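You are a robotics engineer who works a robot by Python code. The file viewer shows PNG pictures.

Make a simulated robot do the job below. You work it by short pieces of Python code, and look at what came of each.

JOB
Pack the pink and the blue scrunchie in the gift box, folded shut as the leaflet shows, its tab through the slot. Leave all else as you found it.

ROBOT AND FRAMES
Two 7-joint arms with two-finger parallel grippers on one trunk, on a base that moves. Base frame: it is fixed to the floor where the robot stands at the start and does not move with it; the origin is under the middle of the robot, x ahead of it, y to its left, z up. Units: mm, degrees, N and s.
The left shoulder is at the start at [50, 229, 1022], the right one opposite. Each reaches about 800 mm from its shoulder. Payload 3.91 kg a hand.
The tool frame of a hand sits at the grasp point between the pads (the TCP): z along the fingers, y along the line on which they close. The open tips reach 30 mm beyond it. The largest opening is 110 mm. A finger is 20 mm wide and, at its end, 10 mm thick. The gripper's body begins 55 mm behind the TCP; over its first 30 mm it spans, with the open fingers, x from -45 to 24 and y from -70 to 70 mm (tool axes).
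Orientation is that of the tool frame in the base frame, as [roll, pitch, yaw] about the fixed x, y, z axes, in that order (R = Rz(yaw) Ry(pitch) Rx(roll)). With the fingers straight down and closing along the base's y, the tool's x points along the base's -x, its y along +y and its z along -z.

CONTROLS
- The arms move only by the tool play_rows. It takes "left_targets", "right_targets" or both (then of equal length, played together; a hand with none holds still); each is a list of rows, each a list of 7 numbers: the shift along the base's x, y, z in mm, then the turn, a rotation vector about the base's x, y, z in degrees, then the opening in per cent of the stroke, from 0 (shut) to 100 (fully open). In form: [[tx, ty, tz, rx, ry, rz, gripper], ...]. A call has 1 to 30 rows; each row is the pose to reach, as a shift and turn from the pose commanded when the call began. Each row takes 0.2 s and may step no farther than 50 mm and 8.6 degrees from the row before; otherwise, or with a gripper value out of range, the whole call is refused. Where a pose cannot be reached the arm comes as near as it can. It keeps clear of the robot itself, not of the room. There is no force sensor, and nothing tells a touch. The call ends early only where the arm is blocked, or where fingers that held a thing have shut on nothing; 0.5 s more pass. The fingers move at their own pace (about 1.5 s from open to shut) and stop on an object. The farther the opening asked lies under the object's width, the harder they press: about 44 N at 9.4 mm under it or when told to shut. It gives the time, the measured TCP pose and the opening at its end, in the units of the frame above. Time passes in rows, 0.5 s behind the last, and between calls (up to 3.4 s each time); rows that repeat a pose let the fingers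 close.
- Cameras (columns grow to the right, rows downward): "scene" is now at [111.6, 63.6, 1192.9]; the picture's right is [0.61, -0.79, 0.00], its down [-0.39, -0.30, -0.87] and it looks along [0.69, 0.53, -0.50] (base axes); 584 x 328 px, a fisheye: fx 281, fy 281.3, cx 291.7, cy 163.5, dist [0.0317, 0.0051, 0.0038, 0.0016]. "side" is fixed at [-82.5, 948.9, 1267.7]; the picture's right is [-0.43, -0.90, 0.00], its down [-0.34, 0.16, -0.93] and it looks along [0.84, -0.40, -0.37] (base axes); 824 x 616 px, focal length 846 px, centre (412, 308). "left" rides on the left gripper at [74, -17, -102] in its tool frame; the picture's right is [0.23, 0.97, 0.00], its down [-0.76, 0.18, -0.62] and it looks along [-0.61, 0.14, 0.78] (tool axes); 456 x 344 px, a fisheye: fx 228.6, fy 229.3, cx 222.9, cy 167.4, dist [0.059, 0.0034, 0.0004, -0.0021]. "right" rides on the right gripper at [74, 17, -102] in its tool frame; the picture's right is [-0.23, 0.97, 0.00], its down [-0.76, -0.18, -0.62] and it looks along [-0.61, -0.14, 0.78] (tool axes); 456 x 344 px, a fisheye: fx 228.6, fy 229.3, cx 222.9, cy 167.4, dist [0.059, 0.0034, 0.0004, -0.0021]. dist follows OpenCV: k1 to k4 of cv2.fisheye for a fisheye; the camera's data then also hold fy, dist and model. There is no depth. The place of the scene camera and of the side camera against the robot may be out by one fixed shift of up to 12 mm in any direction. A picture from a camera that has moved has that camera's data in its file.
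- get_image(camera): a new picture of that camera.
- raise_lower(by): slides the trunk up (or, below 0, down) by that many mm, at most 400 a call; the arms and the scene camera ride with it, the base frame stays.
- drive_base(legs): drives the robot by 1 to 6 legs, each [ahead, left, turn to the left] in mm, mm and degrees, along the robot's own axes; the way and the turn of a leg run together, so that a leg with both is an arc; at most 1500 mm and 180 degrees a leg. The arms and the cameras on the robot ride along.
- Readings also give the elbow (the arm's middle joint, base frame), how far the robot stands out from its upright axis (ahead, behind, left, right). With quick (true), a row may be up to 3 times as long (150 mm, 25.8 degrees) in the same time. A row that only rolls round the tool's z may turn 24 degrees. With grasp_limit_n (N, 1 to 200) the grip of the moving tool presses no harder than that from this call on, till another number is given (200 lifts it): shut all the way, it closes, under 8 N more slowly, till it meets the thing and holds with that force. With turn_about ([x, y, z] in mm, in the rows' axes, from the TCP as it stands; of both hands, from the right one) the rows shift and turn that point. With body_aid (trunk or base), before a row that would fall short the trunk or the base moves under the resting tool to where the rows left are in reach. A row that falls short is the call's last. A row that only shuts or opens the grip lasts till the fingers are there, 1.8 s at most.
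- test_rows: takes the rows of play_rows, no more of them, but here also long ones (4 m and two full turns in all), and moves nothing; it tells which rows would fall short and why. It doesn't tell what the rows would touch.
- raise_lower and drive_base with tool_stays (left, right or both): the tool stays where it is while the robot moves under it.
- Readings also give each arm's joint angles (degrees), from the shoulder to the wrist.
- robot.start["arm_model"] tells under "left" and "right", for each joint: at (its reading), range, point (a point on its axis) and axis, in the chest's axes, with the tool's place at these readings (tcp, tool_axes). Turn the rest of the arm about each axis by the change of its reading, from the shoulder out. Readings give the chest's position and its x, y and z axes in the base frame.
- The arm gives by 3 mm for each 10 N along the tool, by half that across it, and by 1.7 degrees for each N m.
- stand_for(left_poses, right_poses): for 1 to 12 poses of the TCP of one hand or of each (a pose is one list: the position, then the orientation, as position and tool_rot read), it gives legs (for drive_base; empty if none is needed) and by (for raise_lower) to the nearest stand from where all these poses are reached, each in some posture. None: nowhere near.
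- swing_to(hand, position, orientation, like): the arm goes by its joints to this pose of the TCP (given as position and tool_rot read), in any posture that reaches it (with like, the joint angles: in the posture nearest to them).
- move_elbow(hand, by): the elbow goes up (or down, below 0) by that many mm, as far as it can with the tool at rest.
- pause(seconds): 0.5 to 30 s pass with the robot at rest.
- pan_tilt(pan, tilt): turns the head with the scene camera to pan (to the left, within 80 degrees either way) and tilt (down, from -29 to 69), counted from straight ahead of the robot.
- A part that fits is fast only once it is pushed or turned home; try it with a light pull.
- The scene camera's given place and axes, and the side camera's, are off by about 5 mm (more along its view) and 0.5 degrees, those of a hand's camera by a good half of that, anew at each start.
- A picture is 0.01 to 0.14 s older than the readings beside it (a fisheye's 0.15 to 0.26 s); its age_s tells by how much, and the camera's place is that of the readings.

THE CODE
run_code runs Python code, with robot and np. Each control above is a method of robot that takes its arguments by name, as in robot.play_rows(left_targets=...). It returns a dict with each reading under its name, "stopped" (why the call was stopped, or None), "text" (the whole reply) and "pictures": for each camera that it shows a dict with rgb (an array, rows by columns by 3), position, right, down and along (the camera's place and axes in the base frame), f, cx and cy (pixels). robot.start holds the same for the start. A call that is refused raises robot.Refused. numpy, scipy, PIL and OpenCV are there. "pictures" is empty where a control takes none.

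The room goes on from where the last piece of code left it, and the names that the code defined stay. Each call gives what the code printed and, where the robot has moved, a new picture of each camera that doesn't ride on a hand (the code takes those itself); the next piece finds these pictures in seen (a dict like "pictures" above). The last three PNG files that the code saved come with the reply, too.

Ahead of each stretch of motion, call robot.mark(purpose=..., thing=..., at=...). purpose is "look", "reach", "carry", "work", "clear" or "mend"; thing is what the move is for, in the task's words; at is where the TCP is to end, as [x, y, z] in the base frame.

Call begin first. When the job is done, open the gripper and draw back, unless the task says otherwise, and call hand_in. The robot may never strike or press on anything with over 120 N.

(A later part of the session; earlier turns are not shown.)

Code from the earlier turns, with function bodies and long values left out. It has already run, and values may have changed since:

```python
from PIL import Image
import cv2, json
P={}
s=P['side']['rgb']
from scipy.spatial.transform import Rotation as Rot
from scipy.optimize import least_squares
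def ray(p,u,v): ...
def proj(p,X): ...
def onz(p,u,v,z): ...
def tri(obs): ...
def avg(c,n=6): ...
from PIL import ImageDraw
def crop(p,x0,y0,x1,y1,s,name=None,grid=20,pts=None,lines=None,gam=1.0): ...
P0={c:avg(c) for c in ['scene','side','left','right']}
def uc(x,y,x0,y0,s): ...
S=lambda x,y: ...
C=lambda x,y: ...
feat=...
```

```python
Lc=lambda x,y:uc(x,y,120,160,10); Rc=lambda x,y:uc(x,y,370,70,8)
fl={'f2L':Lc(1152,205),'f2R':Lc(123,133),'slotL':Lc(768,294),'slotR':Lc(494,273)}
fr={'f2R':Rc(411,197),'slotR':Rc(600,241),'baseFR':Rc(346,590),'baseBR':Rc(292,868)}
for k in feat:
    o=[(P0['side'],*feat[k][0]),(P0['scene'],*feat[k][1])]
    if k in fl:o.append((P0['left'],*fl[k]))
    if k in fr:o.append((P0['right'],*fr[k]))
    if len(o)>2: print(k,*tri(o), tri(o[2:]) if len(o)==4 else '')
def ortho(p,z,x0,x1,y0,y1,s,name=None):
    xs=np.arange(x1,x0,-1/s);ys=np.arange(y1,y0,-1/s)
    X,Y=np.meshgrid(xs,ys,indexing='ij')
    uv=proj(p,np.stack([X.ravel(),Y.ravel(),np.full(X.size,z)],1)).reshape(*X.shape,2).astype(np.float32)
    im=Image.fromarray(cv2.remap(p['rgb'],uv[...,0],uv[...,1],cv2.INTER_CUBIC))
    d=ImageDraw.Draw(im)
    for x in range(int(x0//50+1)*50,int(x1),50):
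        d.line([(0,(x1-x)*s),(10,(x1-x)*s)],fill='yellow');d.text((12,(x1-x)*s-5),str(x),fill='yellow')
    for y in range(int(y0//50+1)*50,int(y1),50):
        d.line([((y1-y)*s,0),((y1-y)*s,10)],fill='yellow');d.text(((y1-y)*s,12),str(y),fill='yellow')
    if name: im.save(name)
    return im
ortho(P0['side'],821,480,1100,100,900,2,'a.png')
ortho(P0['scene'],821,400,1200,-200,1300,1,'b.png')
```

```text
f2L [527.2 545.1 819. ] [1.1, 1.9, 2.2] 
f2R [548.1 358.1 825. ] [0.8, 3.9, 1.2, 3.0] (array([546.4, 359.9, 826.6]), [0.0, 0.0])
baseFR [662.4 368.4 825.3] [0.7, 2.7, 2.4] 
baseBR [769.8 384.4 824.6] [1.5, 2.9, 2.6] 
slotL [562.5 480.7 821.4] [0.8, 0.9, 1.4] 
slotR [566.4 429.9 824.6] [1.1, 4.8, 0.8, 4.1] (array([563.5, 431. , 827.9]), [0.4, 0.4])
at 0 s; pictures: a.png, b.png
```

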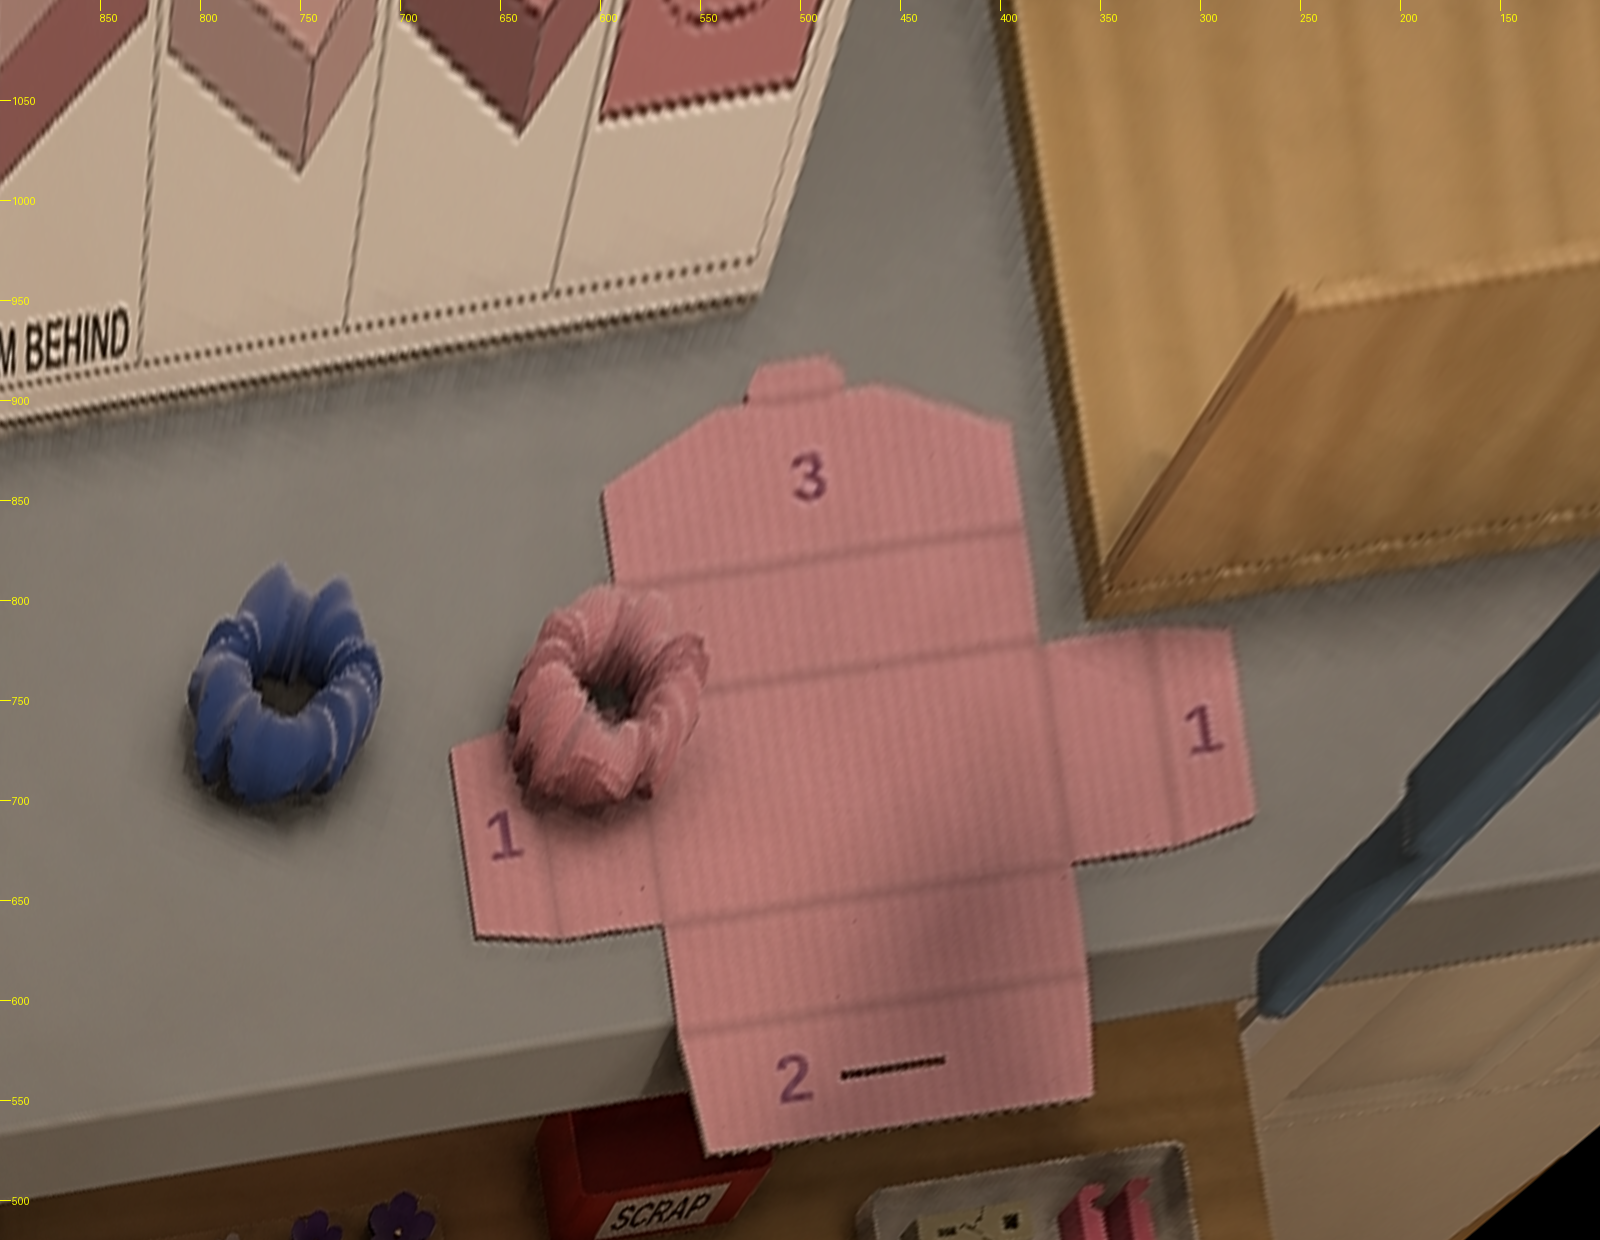

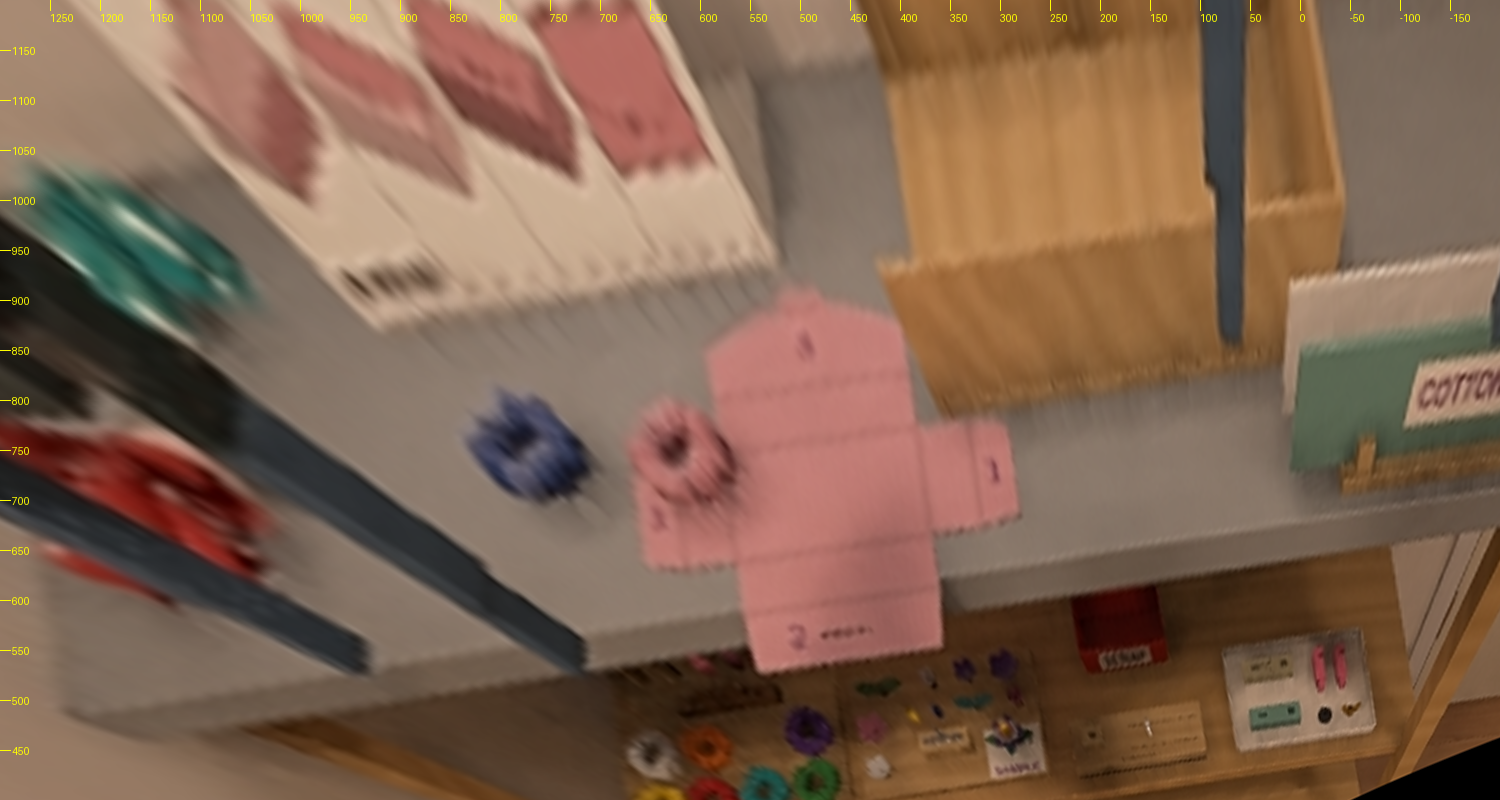

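```python
AM=robot.start['arm_model']
def fk(h,q,full=False):
    m=AM[h];R=np.eye(3);t=np.zeros(3);pts=[]
    for i in range(7):
        a=np.array(m['axis'][i]);a=a/np.linalg.norm(a);p=np.array(m['point'][i])
        pts.append(R@p+t)
        Ri=Rot.from_rotvec(a*np.radians(q[i]-m['at'][i])).as_matrix()
        t=R@(p-Ri@p)+t;R=R@Ri
    T=R@np.array(m['tcp'])+t;RT=R@np.array(m['tool_axes']).T
    return (T,RT,pts) if full else (T,RT)
def ik(h,p,R,q0,w=0.02):
    lo,hi=np.array(AM[h]['range']).T
    q0=np.clip(q0,lo+1,hi-1)
    def f(q):
        T,RT=fk(h,q)
        return np.r_[T-p,np.degrees(Rot.from_matrix(RT@R.T).as_rotvec())*3,w*(q-q0)]
    r=least_squares(f,q0,bounds=(lo,hi))
    return r.x,np.linalg.norm(r.fun[:6])
def Rzx(z,x):
    z=np.array(z,float);z/=np.linalg.norm(z);x=np.array(x,float);x-=z*(x@z);x/=np.linalg.norm(x)
    return np.stack([x,np.cross(z,x),z],1)
def RV(ax,deg): return Rot.from_rotvec(np.array(ax,float)/np.linalg.norm(ax)*np.radians(deg)).as_matrix()
for h in ['left','right']:
    T,RT,pts=fk(h,[0,0,0,90,0,0,0],True);print(h,T,RT.round(2).tolist(),np.array(pts))
rng=np.random.default_rng(0)
for H in [1022,1120,1200]:
  for X in [395,470]:
    print('chest',H,'X',X)
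    for q0 in ([0,30,0,100,-90,30,0],[0,30,0,100,0,-30,-90],[0,30,0,100,0,30,-90],[0,70,0,100,90,-30,-90]):
        q=np.array(q0,float);out=[]
        for a,b in [(0,0),(30,0),(60,0),(90,0),(110,0),(90,45),(85,80),(80,115)]:
            v=102+55*np.cos(np.radians(a))+22*np.cos(np.radians(a+b));w=55*np.sin(np.radians(a))+22*np.sin(np.radians(a+b))
            R=RV([1,0,0],a+b)@Rzx([1,0,0],[0,1,0])
            q,e=ik('left',np.array([X,v,822+w-H]),R,q);out.append((q.round(),round(e,1),fk('left',q,True)[2][3].round()))
        print('  ',out[0],out[-1],max(o[1] for o in out))
```

```text
left [ 560.   229.  -330.1] [[-0.0, -0.0, 1.0], [0.0, 1.0, 0.0], [-1.0, 0.0, -0.0]] [[  50.   164.6    0. ]
 [  50.   229.     0. ]
 [  50.   229.   -93. ]
 [  70.   229.  -310. ]
 [ 166.   229.  -330. ]
 [ 370.   229.  -330. ]
 [ 425.   229.  -330.1]]
right [ 559.9 -228.9 -330. ] [[0.0, -0.0, 1.0], [-0.0, 1.0, 0.0], [-1.0, -0.0, 0.0]] [[  50.  -164.6    0. ]
 [  50.  -229.     0. ]
 [  50.  -229.   -93. ]
 [  70.  -228.9 -310. ]
 [ 166.  -229.  -330. ]
 [ 369.9 -228.9 -329.9]
 [ 424.9 -228.9 -330. ]]
chest 1022 X 395
   (array([-22.,  21., -23., 138., -53., -37., -33.]), np.float64(0.0), array([ -42.,  331., -279.])) (array([  85.,   26., -125.,  139.,  -22., -115., -172.]), np.float64(9.8), array([333., 352., -38.])) 9.8
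   (array([-30.,  -7.,  -9., 138., -13., -18., -88.]), np.float64(0.0), array([ -86.,  186., -276.])) (array([  85.,   26., -125.,  139.,  -22., -115., -172.]), np.float64(9.8), array([333., 352., -38.])) 9.8
   (array([-30.,  -8.,  -9., 138., -11., -18., -91.]), np.float64(0.0), array([ -86.,  182., -275.])) (array([  85.,   26., -125.,  139.,  -22., -115., -172.]), np.float64(9.8), array([333., 352., -38.])) 9.8
   (array([ -31.,  -18.,   -5.,  138.,   16.,  -19., -123.]), np.float64(0.0), array([ -85.,  131., -262.])) (array([  85.,   26., -125.,  139.,  -22., -115., -172.]), np.float64(9.8), array([333., 352., -38.])) 9.8
chest 1022 X 470
   (array([ -5.,  22., -25., 127., -44., -40., -34.]), np.float64(0.0), array([  41.,  338., -291.])) (array([  86.,   28., -120.,  127.,  -18., -103., -172.]), np.float64(0.0), array([330., 361., -30.])) 0.0
   (array([-13.,  -6.,  -7., 127., -14., -24., -85.]), np.float64(0.0), array([  -2.,  192., -304.])) (array([  86.,   28., -120.,  127.,  -18., -103., -172.]), np.float64(0.0), array([330., 361., -30.])) 0.0
   (array([-13.,  -8.,  -7., 127., -11., -24., -88.]), np.float64(0.0), array([  -2.,  186., -303.])) (array([  86.,   28., -120.,  127.,  -18., -103., -172.]), np.float64(0.0), array([330., 361., -30.])) 0.0
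   (array([ -14.,  -18.,   -1.,  127.,    8.,  -24., -115.]), np.float64(0.0), array([  -3.,  133., -291.])) (array([  86.,   28., -120.,  127.,  -18., -103., -172.]), np.float64(0.0), array([330., 361., -30.])) 0.0
chest 1120 X 395
   (array([-31.,  -0., -10., 120., -97.,  -9.,   2.]), np.float64(0.0), array([ -91.,  226., -277.])) (array([ -35.,  -23.,  -16.,  123., -164.,    1., -149.]), np.float64(3.5), array([ -96.,  103., -244.])) 12.1
   (array([-23.,  24., -27., 120., -83., -34.,   2.]), np.float64(0.1), array([ -45.,  345., -272.])) (array([  66.,   25., -126.,  123.,  -37., -113., -172.]), np.float64(0.0), array([ 308.,  345., -128.])) 0.1
   (array([-32.,  -8.,  -5., 120.,  -4.,   1., -95.]), np.float64(0.0), array([ -95.,  183., -271.])) (array([ -35.,  -23.,  -16.,  123., -164.,    1., -149.]), np.float64(3.5), array([ -96.,  103., -244.])) 7.4
   (array([ -32.,   -7.,   -6.,  120.,   42.,    2., -141.]), np.float64(0.0), array([ -94.,  190., -272.])) (array([ -35.,  -23.,  -16.,  123., -164.,    1., -149.]), np.float64(3.5), array([ -96.,  103., -244.])) 7.4
chest 1120 X 470
   (array([-15.,   7., -14., 111., -71., -16., -17.]), np.float64(0.0), array([ -10.,  260., -303.])) (array([  66.,   29., -116.,  114.,  -34.,  -98., -172.]), np.float64(0.0), array([ 303.,  362., -122.])) 0.0
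   (array([-17.,  -9.,  -3., 111.,  -6.,  -4., -93.]), np.float64(0.0), array([ -21.,  181., -299.])) (array([  66.,   29., -116.,  114.,  -34.,  -98., -172.]), np.float64(0.0), array([ 303.,  362., -122.])) 0.0
   (array([-17.,  -9.,  -3., 111.,  -6.,  -4., -93.]), np.float64(0.0), array([ -21.,  181., -299.])) (array([  66.,   29., -116.,  114.,  -34.,  -98., -172.]), np.float64(0.0), array([ 303.,  362., -122.])) 0.0
   (array([ -17.,  -12.,   -1.,  111.,   34.,   -5., -136.]), np.float64(0.0), array([ -20.,  165., -296.])) (array([  66.,   29., -116.,  114.,  -34.,  -98., -172.]), np.float64(0.0), array([ 303.,  362., -122.])) 0.0
chest 1200 X 395
   (array([ -23.,   16.,  -23.,  103., -112.,  -30.,   30.]), np.float64(0.0), array([ -51.,  305., -284.])) (array([ -31.,  -17.,  -14.,  108., -164.,  -12., -142.]), np.float64(0.0), array([ -85.,  134., -263.])) 0.0
   (array([-28.,  -6.,  -4., 103.,   1.,  15., -98.]), np.float64(0.0), array([ -79.,  193., -280.])) (array([ -28.,   -9.,  -19.,  108., -129.,  -17., -172.]), np.float64(0.0), array([ -79.,  174., -277.])) 13.0
   (array([-28.,  -6.,  -4., 103.,   1.,  15., -98.]), np.float64(0.0), array([ -79.,  193., -280.])) (array([ -28.,   -9.,  -19.,  108., -129.,  -17., -172.]), np.float64(0.0), array([ -79.,  174., -277.])) 13.0
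   (array([ -25.,    9.,  -17.,  103.,   56.,   24., -143.]), np.float64(0.0), array([ -65.,  274., -285.])) (array([ -28.,   -9.,  -19.,  108., -129.,  -17., -172.]), np.float64(0.0), array([ -79.,  174., -277.])) 13.0
chest 1200 X 470
   (array([ -11.,   11.,  -21.,   94., -109.,  -24.,   27.]), np.float64(0.0), array([   8.,  284., -303.])) (array([ -17.,  -20.,   -8.,   99., -164.,   -7., -143.]), np.float64(0.0), array([ -16.,  119., -283.])) 0.2
   (array([-15.,  -7.,  -2.,  94.,  -0.,  11., -97.]), np.float64(0.0), array([ -11.,  189., -302.])) (array([ -16.,  -16.,  -12.,   99., -131.,  -10., -172.]), np.float64(0.0), array([ -14.,  142., -291.])) 0.1
   (array([-15.,  -7.,  -2.,  94.,  -0.,  11., -97.]), np.float64(0.0), array([ -11.,  189., -302.])) (array([ -16.,  -16.,  -12.,   99., -131.,  -10., -172.]), np.float64(0.0), array([ -14.,  142., -291.])) 0.1
   (array([ -13.,    5.,  -14.,   94.,   57.,   18., -144.]), np.float64(0.0), array([  -3.,  251., -305.])) (array([ -16.,  -16.,  -12.,   99., -131.,  -10., -172.]), np.float64(0.0), array([ -14.,  142., -291.])) 0.1
at 0 s; pictures: none, as the robot has not moved
```

```python
def show(r):
    for k in ['stopped','clock','left_position','left_tool_rot','left_width','left_joint angles','right_position','right_tool_rot','right_width','right_joint angles','robot x, y, heading','chest position']:
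        if k in r: print(' ',k,r[k])
robot.mark(purpose='reach',thing='pink scrunchie',at=[735,630,855])
r=robot.drive_base(legs=[[211,382,8.2]]);print(r['text'])
r=robot.raise_lower(by=70)
r=robot.pan_tilt(pan=0,tilt=48);print(r['text']);last=r
```

```text
clock: 4.0
left_position: [445.8, 925.2, 1027.7]
left_tool_rot: [-180.0, 0.0, -171.6]
left_width: 110.0
left_joint angles: [11.6, 109.9, 7.4, 99.1, 113.2, -105.2, 11.4]
left_elbow: [160.5, 923.9, 1133.7]
right_position: [623.4, 465.9, 1063.9]
right_tool_rot: [180.0, 0.1, -171.6]
right_width: 109.9
right_joint angles: [107.7, 7.2, -70.4, 74.1, -77.7, 115.2, -107.3]
right_elbow: [562.3, 202.9, 1121.9]
trunk travel left (down, up): [-242.0, 261.0]
robot x, y, heading: [186.9, 401.6, 8.4]
stands out: [487.0, 295.0, 583.0, 318.0]
chest position: [186.4, 401.2, 1021.7]
chest axes: [[0.9893, 0.1461, 0.0001], [-0.1461, 0.9893, 0.0003], [-0.0001, -0.0004, 1.0]]
head pan, tilt: [37.7, 29.8]
clock: 6.9
left_position: [446.0, 925.1, 1097.9]
left_tool_rot: [-180.0, 0.0, -171.6]
left_width: 110.0
left_joint angles: [11.5, 109.8, 7.5, 99.1, 113.1, -105.2, 11.5]
left_elbow: [156.8, 921.1, 1201.6]
right_position: [622.5, 467.6, 1134.5]
right_tool_rot: [180.0, 0.1, -171.6]
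right_width: 109.9
right_joint angles: [107.7, 7.3, -70.3, 74.2, -77.7, 115.2, -107.2]
right_elbow: [562.9, 204.8, 1192.6]
trunk travel left (down, up): [-312.0, 191.0]
robot x, y, heading: [187.1, 401.9, 8.4]
stands out: [487.0, 295.0, 583.0, 318.0]
chest position: [186.6, 401.5, 1092.4]
chest axes: [[0.9893, 0.1461, 0.0], [-0.1461, 0.9893, 0.0], [0.0, 0.0, 1.0]]
head pan, tilt: [0.1, 48.0]
at 7 s; pictures: scene, side
```

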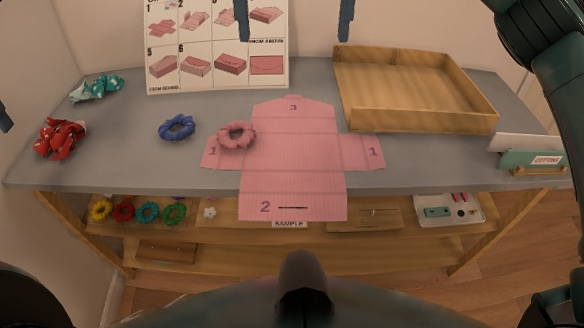

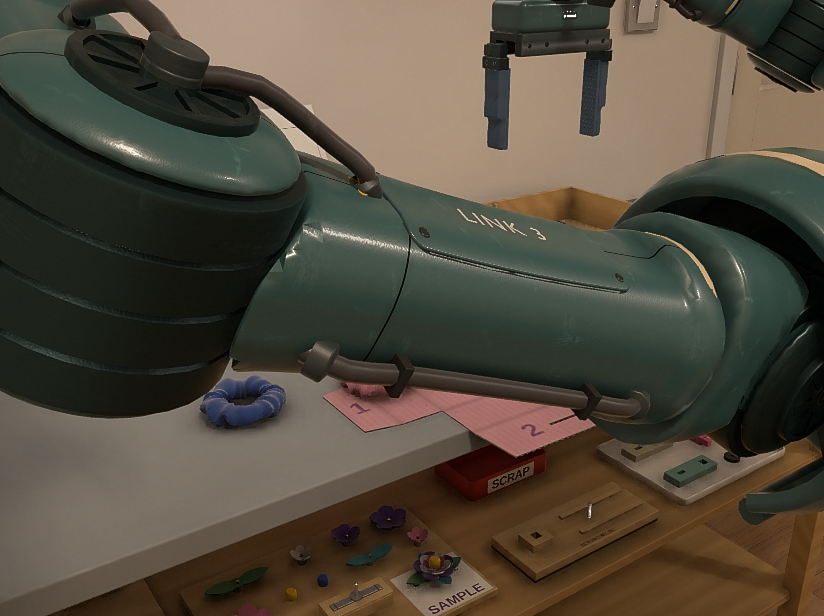

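```python
P1={c:avg(c) for c in ['scene','left','right']}
for c in P1: print(c,{k:v for k,v in P1[c].items() if k in('position',)})
crop(P1['scene'],150,85,400,230,7,'a.png',grid=10)
crop(P1['right'],0,0,456,344,4,'b.png')
crop(P1['left'],0,0,456,344,2,'c.png')
```

```text
scene {'position': array([ 303.8,  418.5, 1232. ])}
left {'position': array([ 377.4,  897.6, 1200.2])}
right {'position': array([ 548.2,  474.5, 1236.3])}
at 7 s; pictures: a.png, b.png, c.png
```

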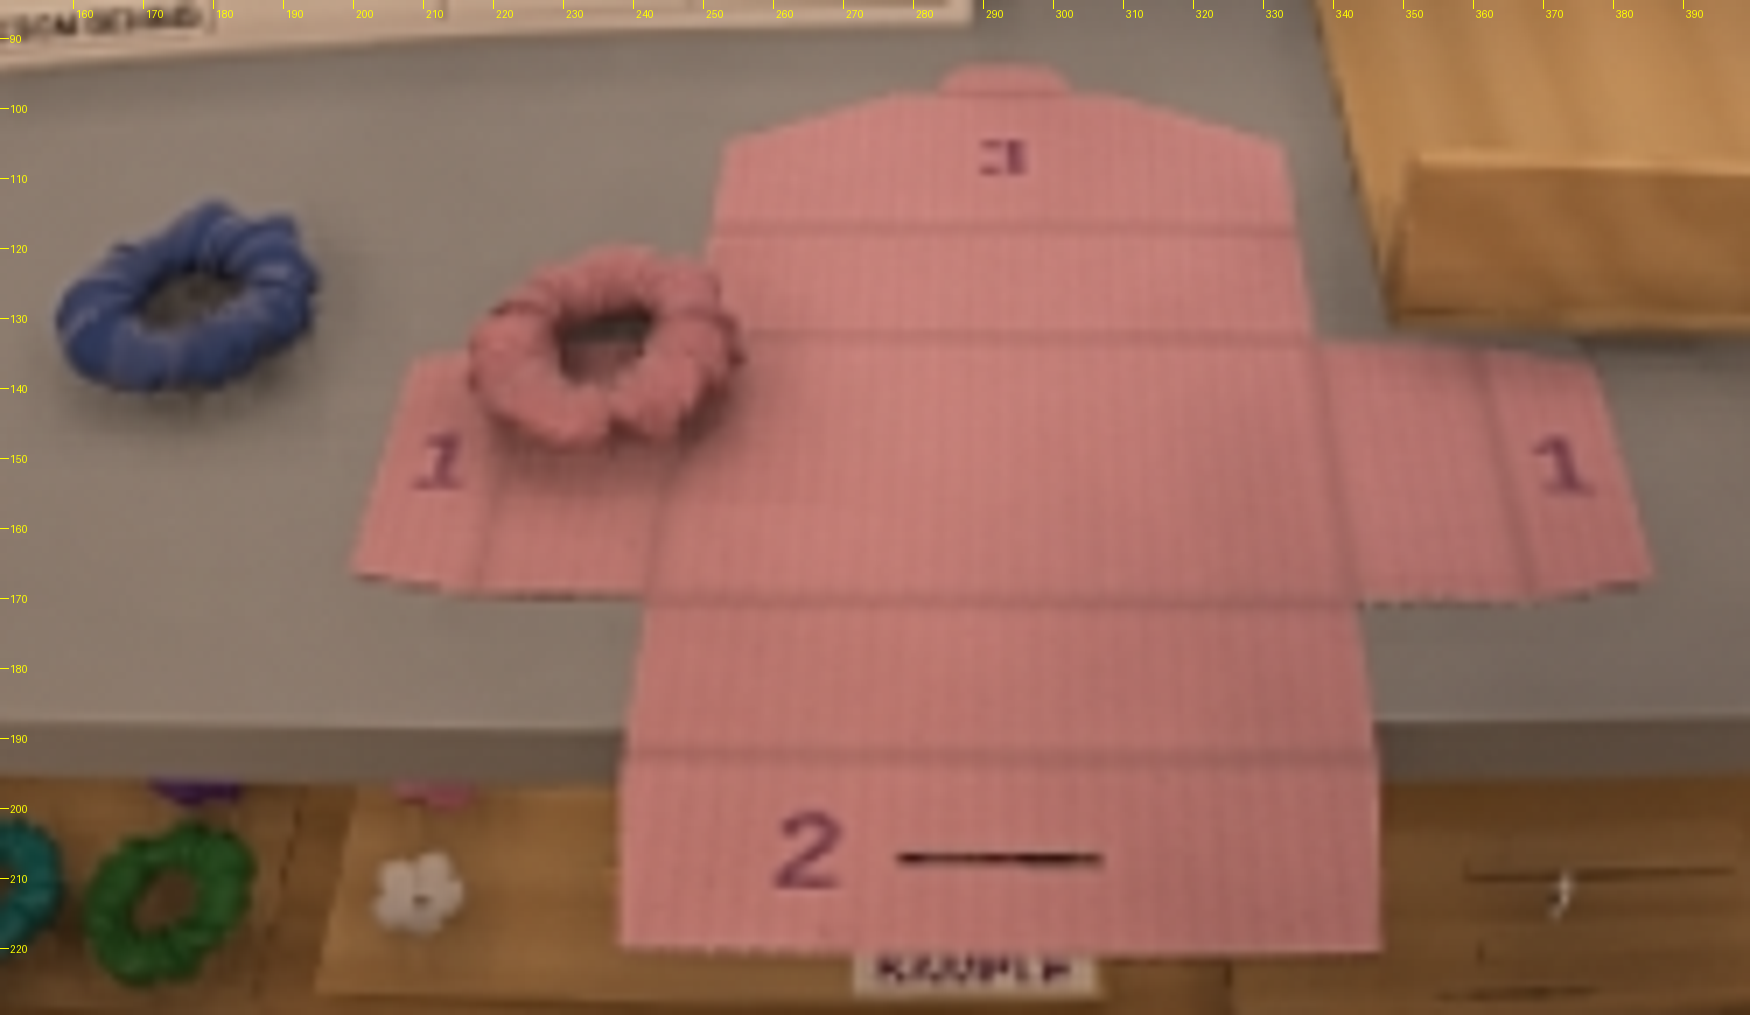

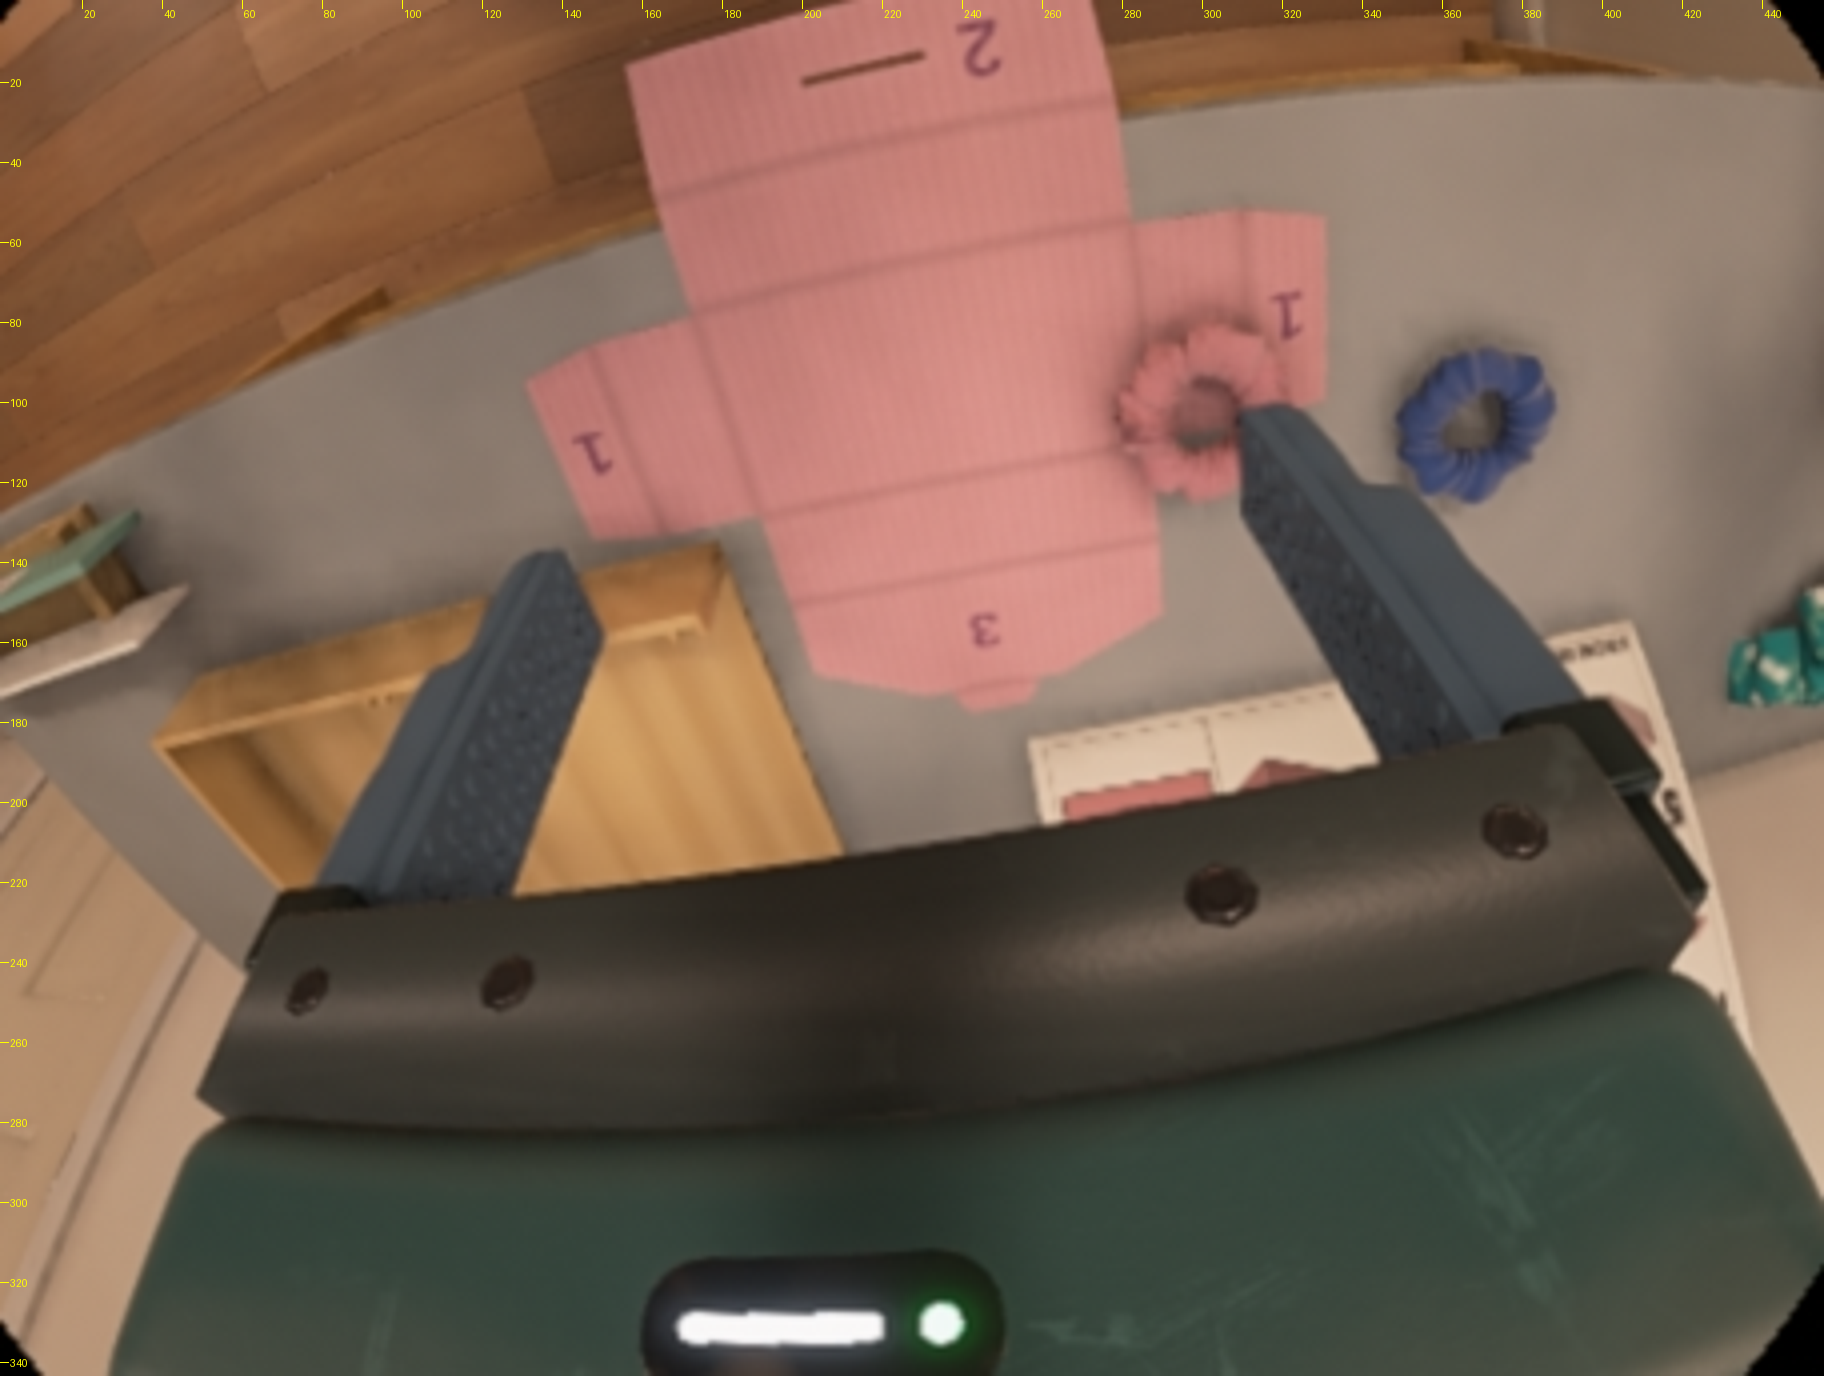

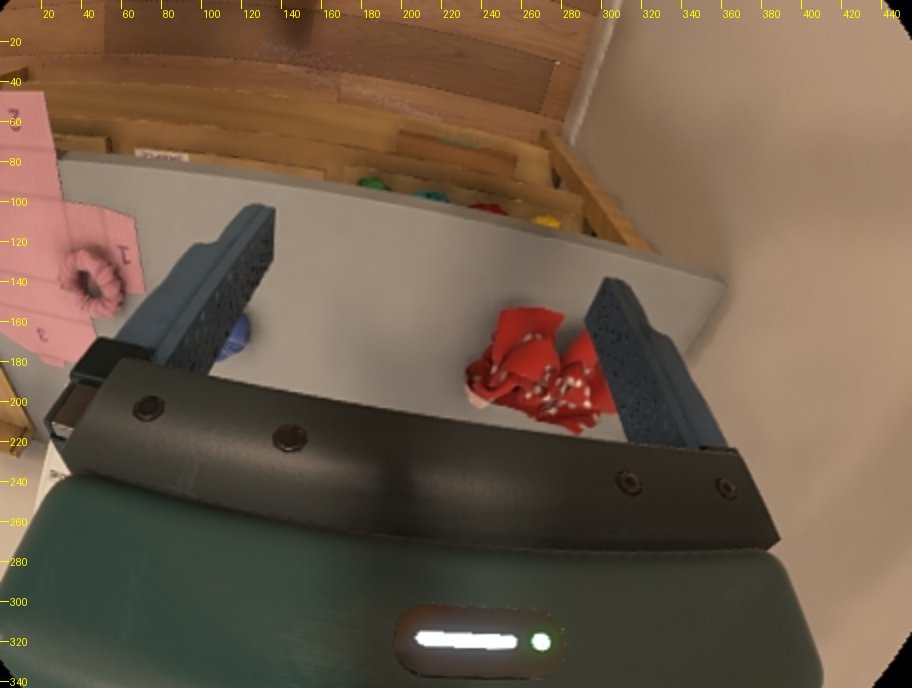

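```python
C1=lambda x,y:uc(x,y,150,85,7); R1=lambda x,y:uc(x,y,0,0,4); L1=lambda x,y:uc(x,y,0,0,2)
obs=[]
for k,(a,b) in feat.items():
    if k=='leafR':continue
    obs+= [('side',P0['side'],k,a),('scene',P0['scene'],k,b)]
for k,a in fl.items(): obs.append(('left',P0['left'],k,a))
for k,a in fr.items(): obs.append(('right',P0['right'],k,a))
for k,a in {'L1B':S(65,508),'LwF':S(467,645),'RwF':S(1503,295),'c2L':S(817,686),'c2R':S(1520,434),'c3R':S(915,126),'tabL':S(357,128),'tabR':S(512,91)}.items(): obs.append(('side',P0['side'],k,a))
for k,a in {'f2L':(620,947),'f2R':(1383,950),'c2L':(623,757),'c2R':(1379,760),'baseFL':(648,599),'baseFR':(1358,603),'baseBR':(1316,339),'c3L':(713,231),'c3R':(1296,233),'f3L':(726,144),'f3R':(1285,148),'L1F':(351,574),'L1B':(410,363),'R1F':(1655,579),'R1B':(1594,364),'LwF':(478,594),'RwF':(1531,599),'RwB':(1480,347),'slotL':(896,858),'slotR':(1104,860),'tabL':(938,93),'tabR':(1072,94),'tipL':(962,65),'tipR':(1050,65)}.items(): obs.append(('scene',P1['scene'],k,C1(*a)))
for k,a in {'f2R':(626,67),'c2R':(654,198),'c2L':(1116,98),'baseFR':(693,314),'baseFL':(1132,222),'baseBR':(760,517),'c3R':(794,607),'c3L':(1160,539),'f3R':(816,674),'f3L':(1164,612),'R1F':(526,383),'R1B':(594,538),'RwF':(590,347),'RwB':(663,534),'L1F':(1326,216),'L1B':(1326,400),'LwF':(1242,208),'slotR':(802,83),'slotL':(925,55),'tabR':(957,693),'tabL':(1040,680),'tipR':(972,712),'tipL':(1029,702)}.items(): obs.append(('right',P1['right'],k,R1(*a)))
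for k,a in {'f2L':(43,91),'baseFL':(62,200),'L1F':(134,217),'L1B':(145,293)}.items(): obs.append(('left',P1['left'],k,L1(*a)))
names=['x','y','yaw','z','a','b','h','hs','f','fa','l2','b2','sl','sb','s3','l3','tb','t','tt','droop']
v0=np.array([707,475,8.3,823,56,102.5,55,53,41,47,62,97,31,26,46,84,24,19,17,0.])
def blankpts(v):
    d=dict(zip(names,v));g=type('G',(),d);o={}
    for s,n in[(1,'L'),(-1,'R')]:
        o['f2'+n]=(-g.a-g.h-g.l2,s*g.b2,-g.droop*g.l2/57.3);o['c2'+n]=(-g.a-g.h,s*g.b,0);o['baseF'+n]=(-g.a,s*g.b,0);o['baseB'+n]=(g.a,s*g.b,0)
        o['c3'+n]=(g.a+g.h,s*g.b,0);o['f3'+n]=(g.a+g.h+g.s3,s*g.b,0);o['slot'+n]=(-g.a-g.h-g.sl,s*g.sb,-g.droop*g.sl/57.3)
        o['tab'+n]=(g.a+g.h+g.l3,s*g.tb,0);o['tip'+n]=(g.a+g.h+g.l3+g.t,s*g.tt,0)
        for t,m in[(-1,'F'),(1,'B')]:
            o[n+'1'+m]=(t*g.fa,s*(g.b+g.hs+g.f),0);o[n+'w'+m]=(t*(g.a-1),s*(g.b+g.hs),0)
    R=RV([0,0,1],g.yaw)
    return {k:R@np.array(p)+[g.x,g.y,g.z] for k,p in o.items()}
cams=['side','scene','left','right']
def corr(p,e):
    A=np.stack([p['right'],p['down'],p['along']],1);q=dict(p)
    q['position']=p['position']+A@e[:3];A=A@Rot.from_rotvec(np.radians(e[3:6])).as_matrix()
    q['right'],q['down'],q['along']=A.T;return q
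def res(x):
    B=blankpts(x[:20]);E=x[20:].reshape(4,6);r=[]
    for c,p,k,uv in obs: r+=list((proj(corr(p,E[cams.index(c)]),B[k])[0]-uv)/0.4)
    sig=np.array([[6,6,7,.4,.4,.4]]*2+[[1.8,1.8,2.2,.25,.25,.25]]*2)
    return np.r_[r,(E/sig).ravel()]
sol=least_squares(res,np.r_[v0,np.zeros(24)])
sd=np.sqrt(np.diag(np.linalg.inv(sol.jac.T@sol.jac)))
print({n:(round(a,1),round(s,1)) for n,a,s in zip(names,sol.x.tolist(),sd.tolist())});CE=dict(zip(cams,sol.x[20:].reshape(4,6)));print({k:v.round(2).tolist() for k,v in CE.items()});print(np.sqrt(np.mean(sol.fun**2)))
for n,a,b,c in[('pink',S(337,400),C1(604,345),R1(1205,412)),('blue',(243,401),C1(189,297),R1(1476,424))]:
    print(n,tri([(corr(P0['side'],CE['side']),*a),(corr(P1['scene'],CE['scene']),*b),(corr(P1['right'],CE['right']),*c)]))
```

```text
{'x': (708.3, 0.9), 'y': (479.1, 1.2), 'yaw': (8.2, 0.1), 'z': (821.5, 1.5), 'a': (55.3, 0.2), 'b': (101.3, 0.2), 'h': (55.8, 0.3), 'hs': (51.8, 0.3), 'f': (40.1, 0.3), 'fa': (46.3, 0.2), 'l2': (59.0, 0.4), 'b2': (95.4, 0.3), 'sl': (31.2, 0.4), 'sb': (26.2, 0.2), 's3': (51.1, 0.6), 'l3': (83.4, 0.6), 'tb': (25.0, 0.3), 't': (17.1, 0.9), 'tt': (17.1, 0.5), 'droop': (0.4, 0.4)}
{'side': [-0.51, -2.16, 8.21, -0.16, -0.15, 0.28], 'scene': [-2.21, -0.36, -14.17, 0.13, -0.06, 0.02], 'left': [0.28, 0.58, 1.95, -0.18, 0.25, -0.17], 'right': [-1.49, 1.84, 5.32, -0.4, 0.09, -0.19]}
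0.7969684058506117
pink (array([728.9, 609.4, 833.1]), [0.5, 1.0, 0.8])
blue (array([736.6, 763.6, 831.5]), [0.4, 1.2, 1.0])
at 7 s; pictures: none, as the robot has not moved
```

```python
G=type('G',(),dict(zip(names,sol.x[:20])))
O=np.array([G.x,G.y,G.z]);RW=RV([0,0,1],G.yaw)
toB=lambda p:np.asarray(p,float)@RW.T+O
toW=lambda p:(np.asarray(p,float)-O)@RW
def meas(r,h): return toW(r[h+'_position']),RW.T@Rot.from_euler('xyz',r[h+'_tool_rot'],degrees=True).as_matrix()
def camW(p,c):
    q=corr(p,CE[c]);q['position']=toW(q['position'])
    for k in['right','down','along']:q[k]=q[k]@RW
    return q
def boxl(x0,x1,y0,y1,z0,z1):
    c=lambda z:[(x0,y0,z),(x1,y0,z),(x1,y1,z),(x0,y1,z),(x0,y0,z)]
    return [np.array(l,float) for l in [c(z0),c(z1)]+[[c(z0)[i],c(z1)[i]] for i in range(4)]]
def handl(p,R,w,h):
    L=boxl(-10,10,w/2,w/2+10,-55,30)+boxl(-10,10,-w/2-10,-w/2,-55,30)+boxl(-45,24,-62,62,-85,-55)
    return [l@R.T+p for l in L]
pl,Rl=meas(robot.start,'left');pr,Rr=meas(robot.start,'right')
crop(camW(P0['side'],'side'),640,0,824,390,3,'a.png',lines=handl(pl,Rl,110,'left'),gam=.7)
crop(camW(P0['scene'],'scene'),110,0,230,160,7,'b.png',lines=handl(pl,Rl,110,'left'),gam=.7)
pr,Rr=meas(last,'right')
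crop(camW(seen['side'],'side'),460,0,640,160,7,'c.png',lines=handl(pr,Rr,110,'right'),gam=.7)
s1=camW(P1['scene'],'scene');r1=camW(P1['right'],'right')
print('edge',onz(s1,*C1(600,727),-1),onz(s1,*C1(1400,720),-1),onz(r1,*R1(1140,118),-1),onz(r1,*R1(650,229),-1))
print('pink',toW([728.9,609.4,833.1]),'blue',toW([736.6,763.6,831.5]))
print('tray',onz(s1,*C1(1390,326),-1),tri([(s1,*C1(1412,155)),(camW(P0['side'],'side'),527,281)]),'leaf',onz(s1,*C1(973,24),-1))
```

```text
edge [-100.5  109.4   -1. ] [ -97.  -108.4   -1. ] [-100.4  110.9   -1. ] [ -98.9 -107.5   -1. ]
pink [ 38.8 126.1  11.6] blue [ 68.3 277.6  10. ]
tray [  65.  -126.9   -1. ] (array([  74.6, -126.9,   61.6]), [0.1, 0.1]) leaf [244.4  12.8  -1. ]
at 7 s; pictures: a.png, b.png, c.png
```

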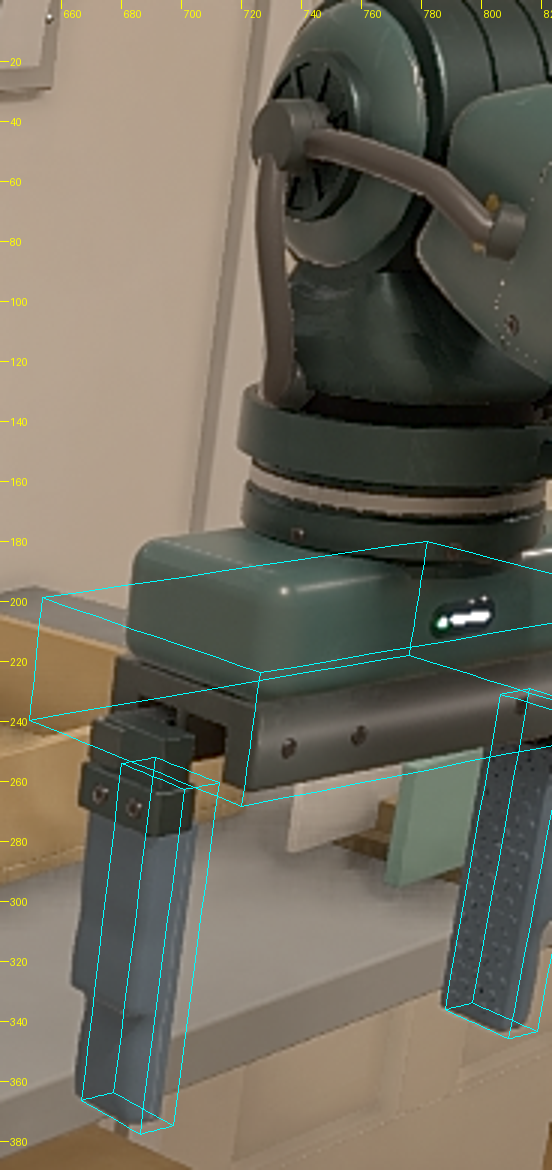

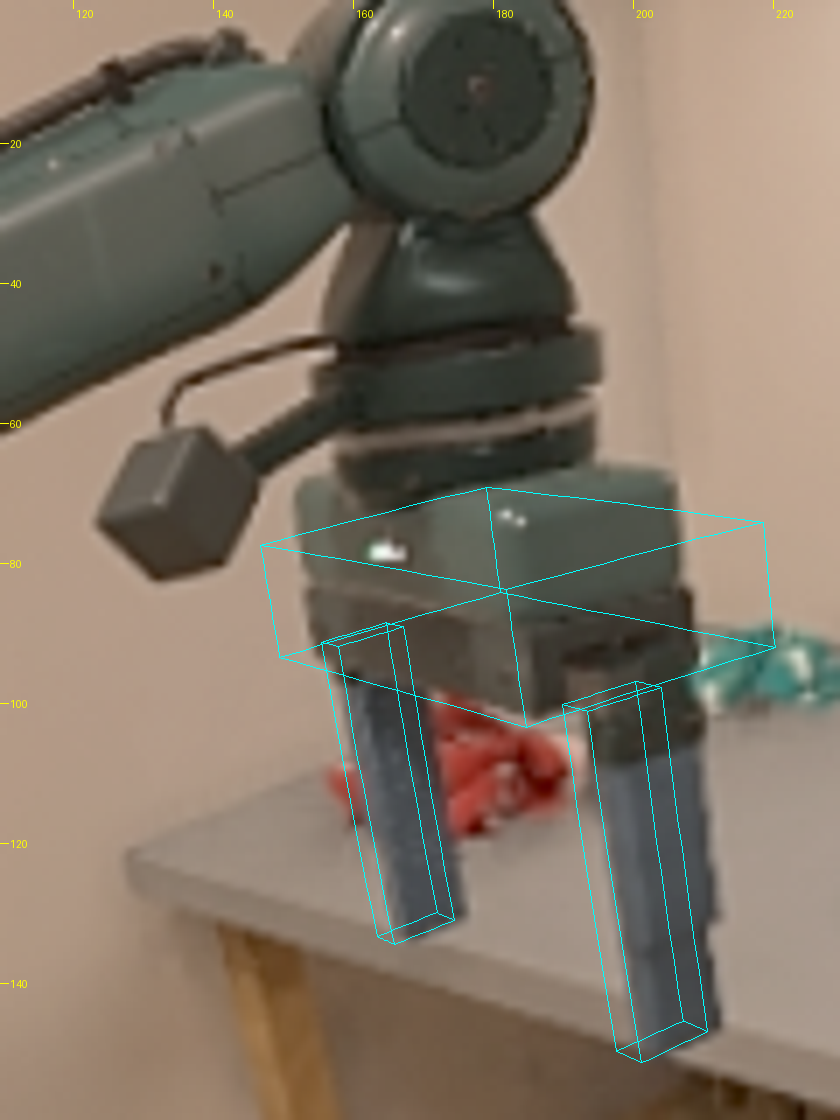

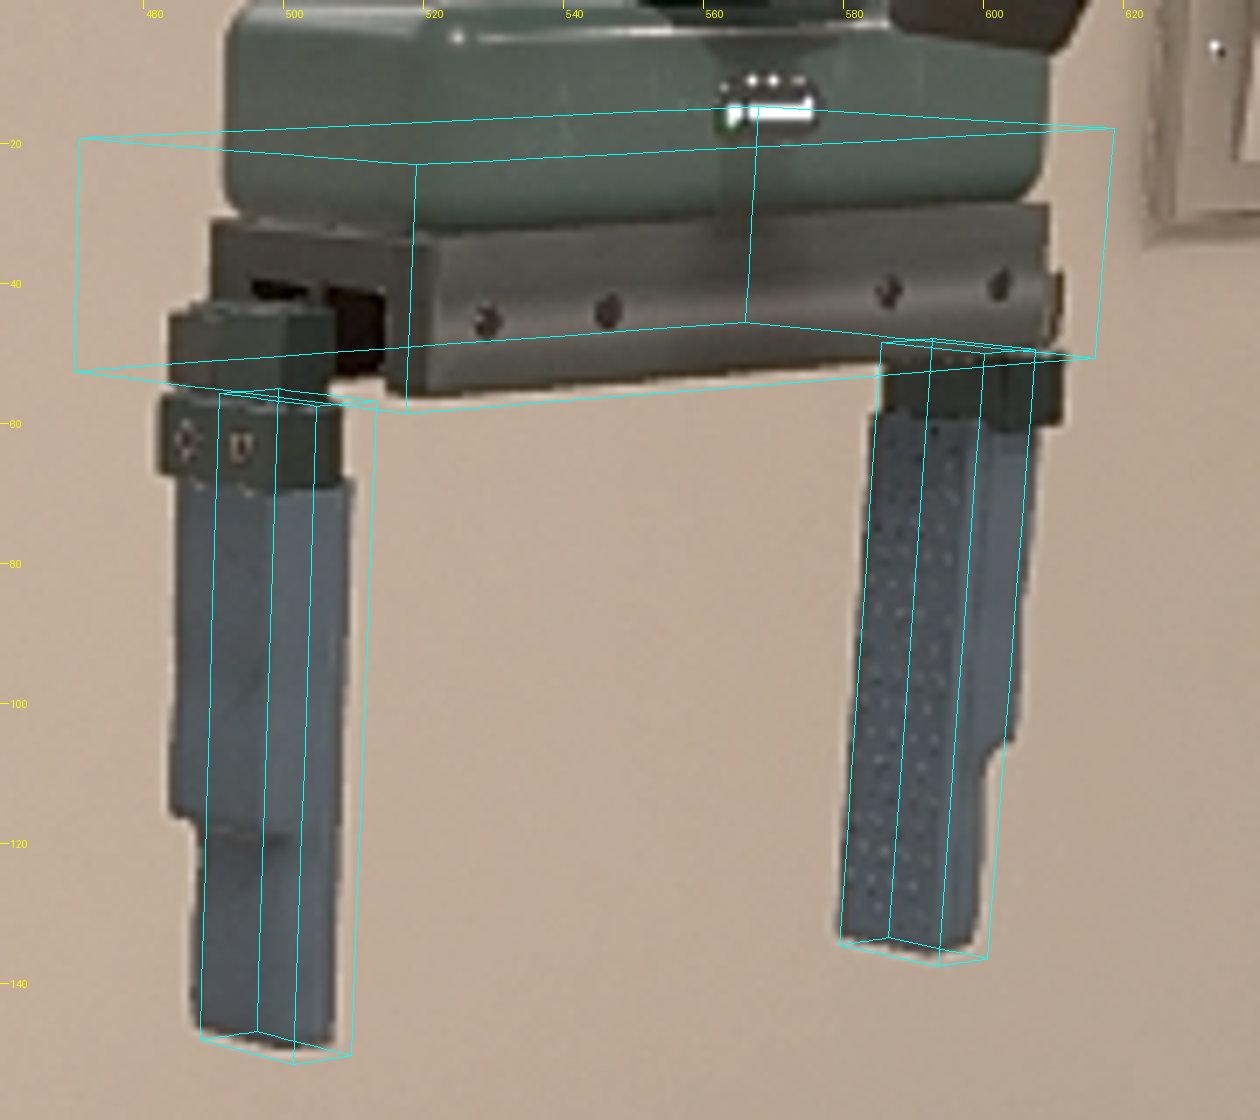

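```python
from scipy.spatial.transform import Slerp
CMD={};NM={}
def chestW(r): return toW(r['chest position']),RW.T@np.array(r['chest axes']).T
def resync(r,hs=('left','right')):
    for h in hs:
        p,R=meas(r,h);c,Rc_=chestW(r);T,RT=fk(h,r[h+'_joint angles'])
        g=CMD[h][2] if h in CMD else r[h+'_width']
        CMD[h]=[(p+c+Rc_@T)/2,R,g];NM[h]=2
resync(last)
def ang(Ra,Rb): return np.degrees(Rot.from_matrix(Ra@Rb.T).magnitude())
def dense(ws,n=30):
    out=[ws[0]]
    for a,b in zip(ws[:-1],ws[1:]):
        rv=Rot.from_matrix(b[1]@a[1].T).as_rotvec()
        m=max(2,int(np.linalg.norm(np.array(b[0])-a[0])/1.0),int(ang(a[1],b[1])/.5))
        for t in np.linspace(0,1,m+1)[1:]:
            out.append([np.array(a[0])*(1-t)+np.array(b[0])*t,Rot.from_rotvec(rv*t).as_matrix()@a[1],a[2]*(1-t)+b[2]*t])
    return out
def path(h,ws,vs=30,vr=7,n=None,blend=0,start=None):
    # waypoints [p,R,opening mm] -> eased rows
    D=dense([start or CMD[h]]+[[np.array(w[0],float),w[1],w[2]] for w in ws])
    Pp=np.array([d[0] for d in D])
    if blend:
        k=min(blend,len(Pp)-1);ext=np.vstack([2*Pp[0]-Pp[k:0:-1],Pp,2*Pp[-1]-Pp[-2:-k-2:-1]])
        Pp=np.stack([np.convolve(ext[:,i],np.ones(2*k+1)/(2*k+1),'valid') for i in range(3)],1)
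    c=np.r_[0,np.cumsum([max(np.linalg.norm(Pp[i+1]-Pp[i])/vs,ang(D[i+1][1],D[i][1])/vr,1e-6) for i in range(len(D)-1)])]
    if n is None: n=max(2,int(np.ceil(c[-1]+1.3)))
    sp=np.minimum(1,np.minimum(np.arange(n)+.9,np.arange(n)[::-1]+.9)/2);s=np.cumsum(sp)/sp.sum()*c[-1]
    out=[]
    for x in s:
        i=min(max(np.searchsorted(c,x)-1,0),len(D)-2);t=np.clip((x-c[i])/(c[i+1]-c[i]),0,1)
        rv=Rot.from_matrix(D[i+1][1]@D[i][1].T).as_rotvec()
        out.append([Pp[i]*(1-t)+Pp[i+1]*t,Rot.from_rotvec(rv*t).as_matrix()@D[i][1],D[i][2]*(1-t)+D[i+1][2]*t])
    return out
def rows(h,ps):
    p0,R0,_=CMD[h]
    return [[*map(float,RW@(p-p0)),*map(float,RW@np.degrees(Rot.from_matrix(R@R0.T).as_rotvec())),float(np.clip(g/1.1,0,100))] for p,R,g in ps]
def pad(L,R_):
    n=max(len(L or []),len(R_ or []))
    return {h:list(x)+[x[-1]]*(n-len(x)) for h,x in[('left',L),('right',R_)] if x},n
def test(L=None,R=None):
    d,n=pad(L,R);st=int(np.ceil(n/30))
    r=robot.test_rows(**{h+'_targets':rows(h,x[::-1][::st][::-1]) for h,x in d.items()});print(r['text'])
def rep(r,hs=('left','right')):
    for h in hs:
        p,R=meas(r,h);print(' ',h,'at',p,'err',p-CMD[h][0],'rot err',np.degrees(Rot.from_matrix(R@CMD[h][1].T).as_rotvec()),'w',r[h+'_width'],'q',np.round(r[h+'_joint angles']))
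    print('  t',r['clock'],'chest',r['chest position'],'stopped',r['stopped'])
def play(L=None,R=None,free=(),**kw):
    global last
    d,n=pad(L,R);k=int(np.ceil(n/30));m=int(np.ceil(n/k))
    for i in range(0,n,m):
        r=robot.play_rows(**{h+'_targets':rows(h,x[i:i+m]) for h,x in d.items()},**kw);last=r
        for h,x in d.items(): CMD[h]=list(x[i:i+m][-1])
        bad=[h for h in d if np.linalg.norm(meas(r,h)[0]-CMD[h][0])>8 or ang(meas(r,h)[1],CMD[h][1])>4]
        if r['stopped'] or bad:
            print('!!',r['text']);rep(r);raise RuntimeError('stopped')
    rep(r)
    for h in free:
        NM[h]+=1;CMD[h][0]=CMD[h][0]+(meas(r,h)[0]-CMD[h][0])/min(NM[h],6)
    return r
def pic(c,n=4): return camW(avg(c,n),c)
DOWN=Rzx([0,0,-1],[-1,0,0])
cs=lambda d:np.cos(np.radians(d));sn=lambda d:np.sin(np.radians(d))
RR0=Rzx([cs(25),sn(25),0],[-sn(25),cs(25),0])
Rp=path('right',[[(-215,-205,2),RR0,24]]);Lp=path('left',[[(39,158,95),DOWN,48]],n=len(Rp))
print(len(Rp));test(Lp,Rp)
```

```text
17
left hand would fall short: row 15, 16, 17 (row 15: joint 1, 2 at its end (1 is at the shoulder); short by 23.0 mm and 0.0 degrees; another posture of the arm reaches the last pose; with body_aid the robot looks for a place from which the rows are in reach)
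right hand would fall short: row 9, 10, 11, 12, 13, 14, 15, 16, 17 (row 9: joint 4 at its end (1 is at the shoulder); short by 8.0 mm and 2.0 degrees; another posture of the arm reaches the last pose; with body_aid the robot looks for a place from which the rows are in reach)
at 7 s; pictures: scene, side
```

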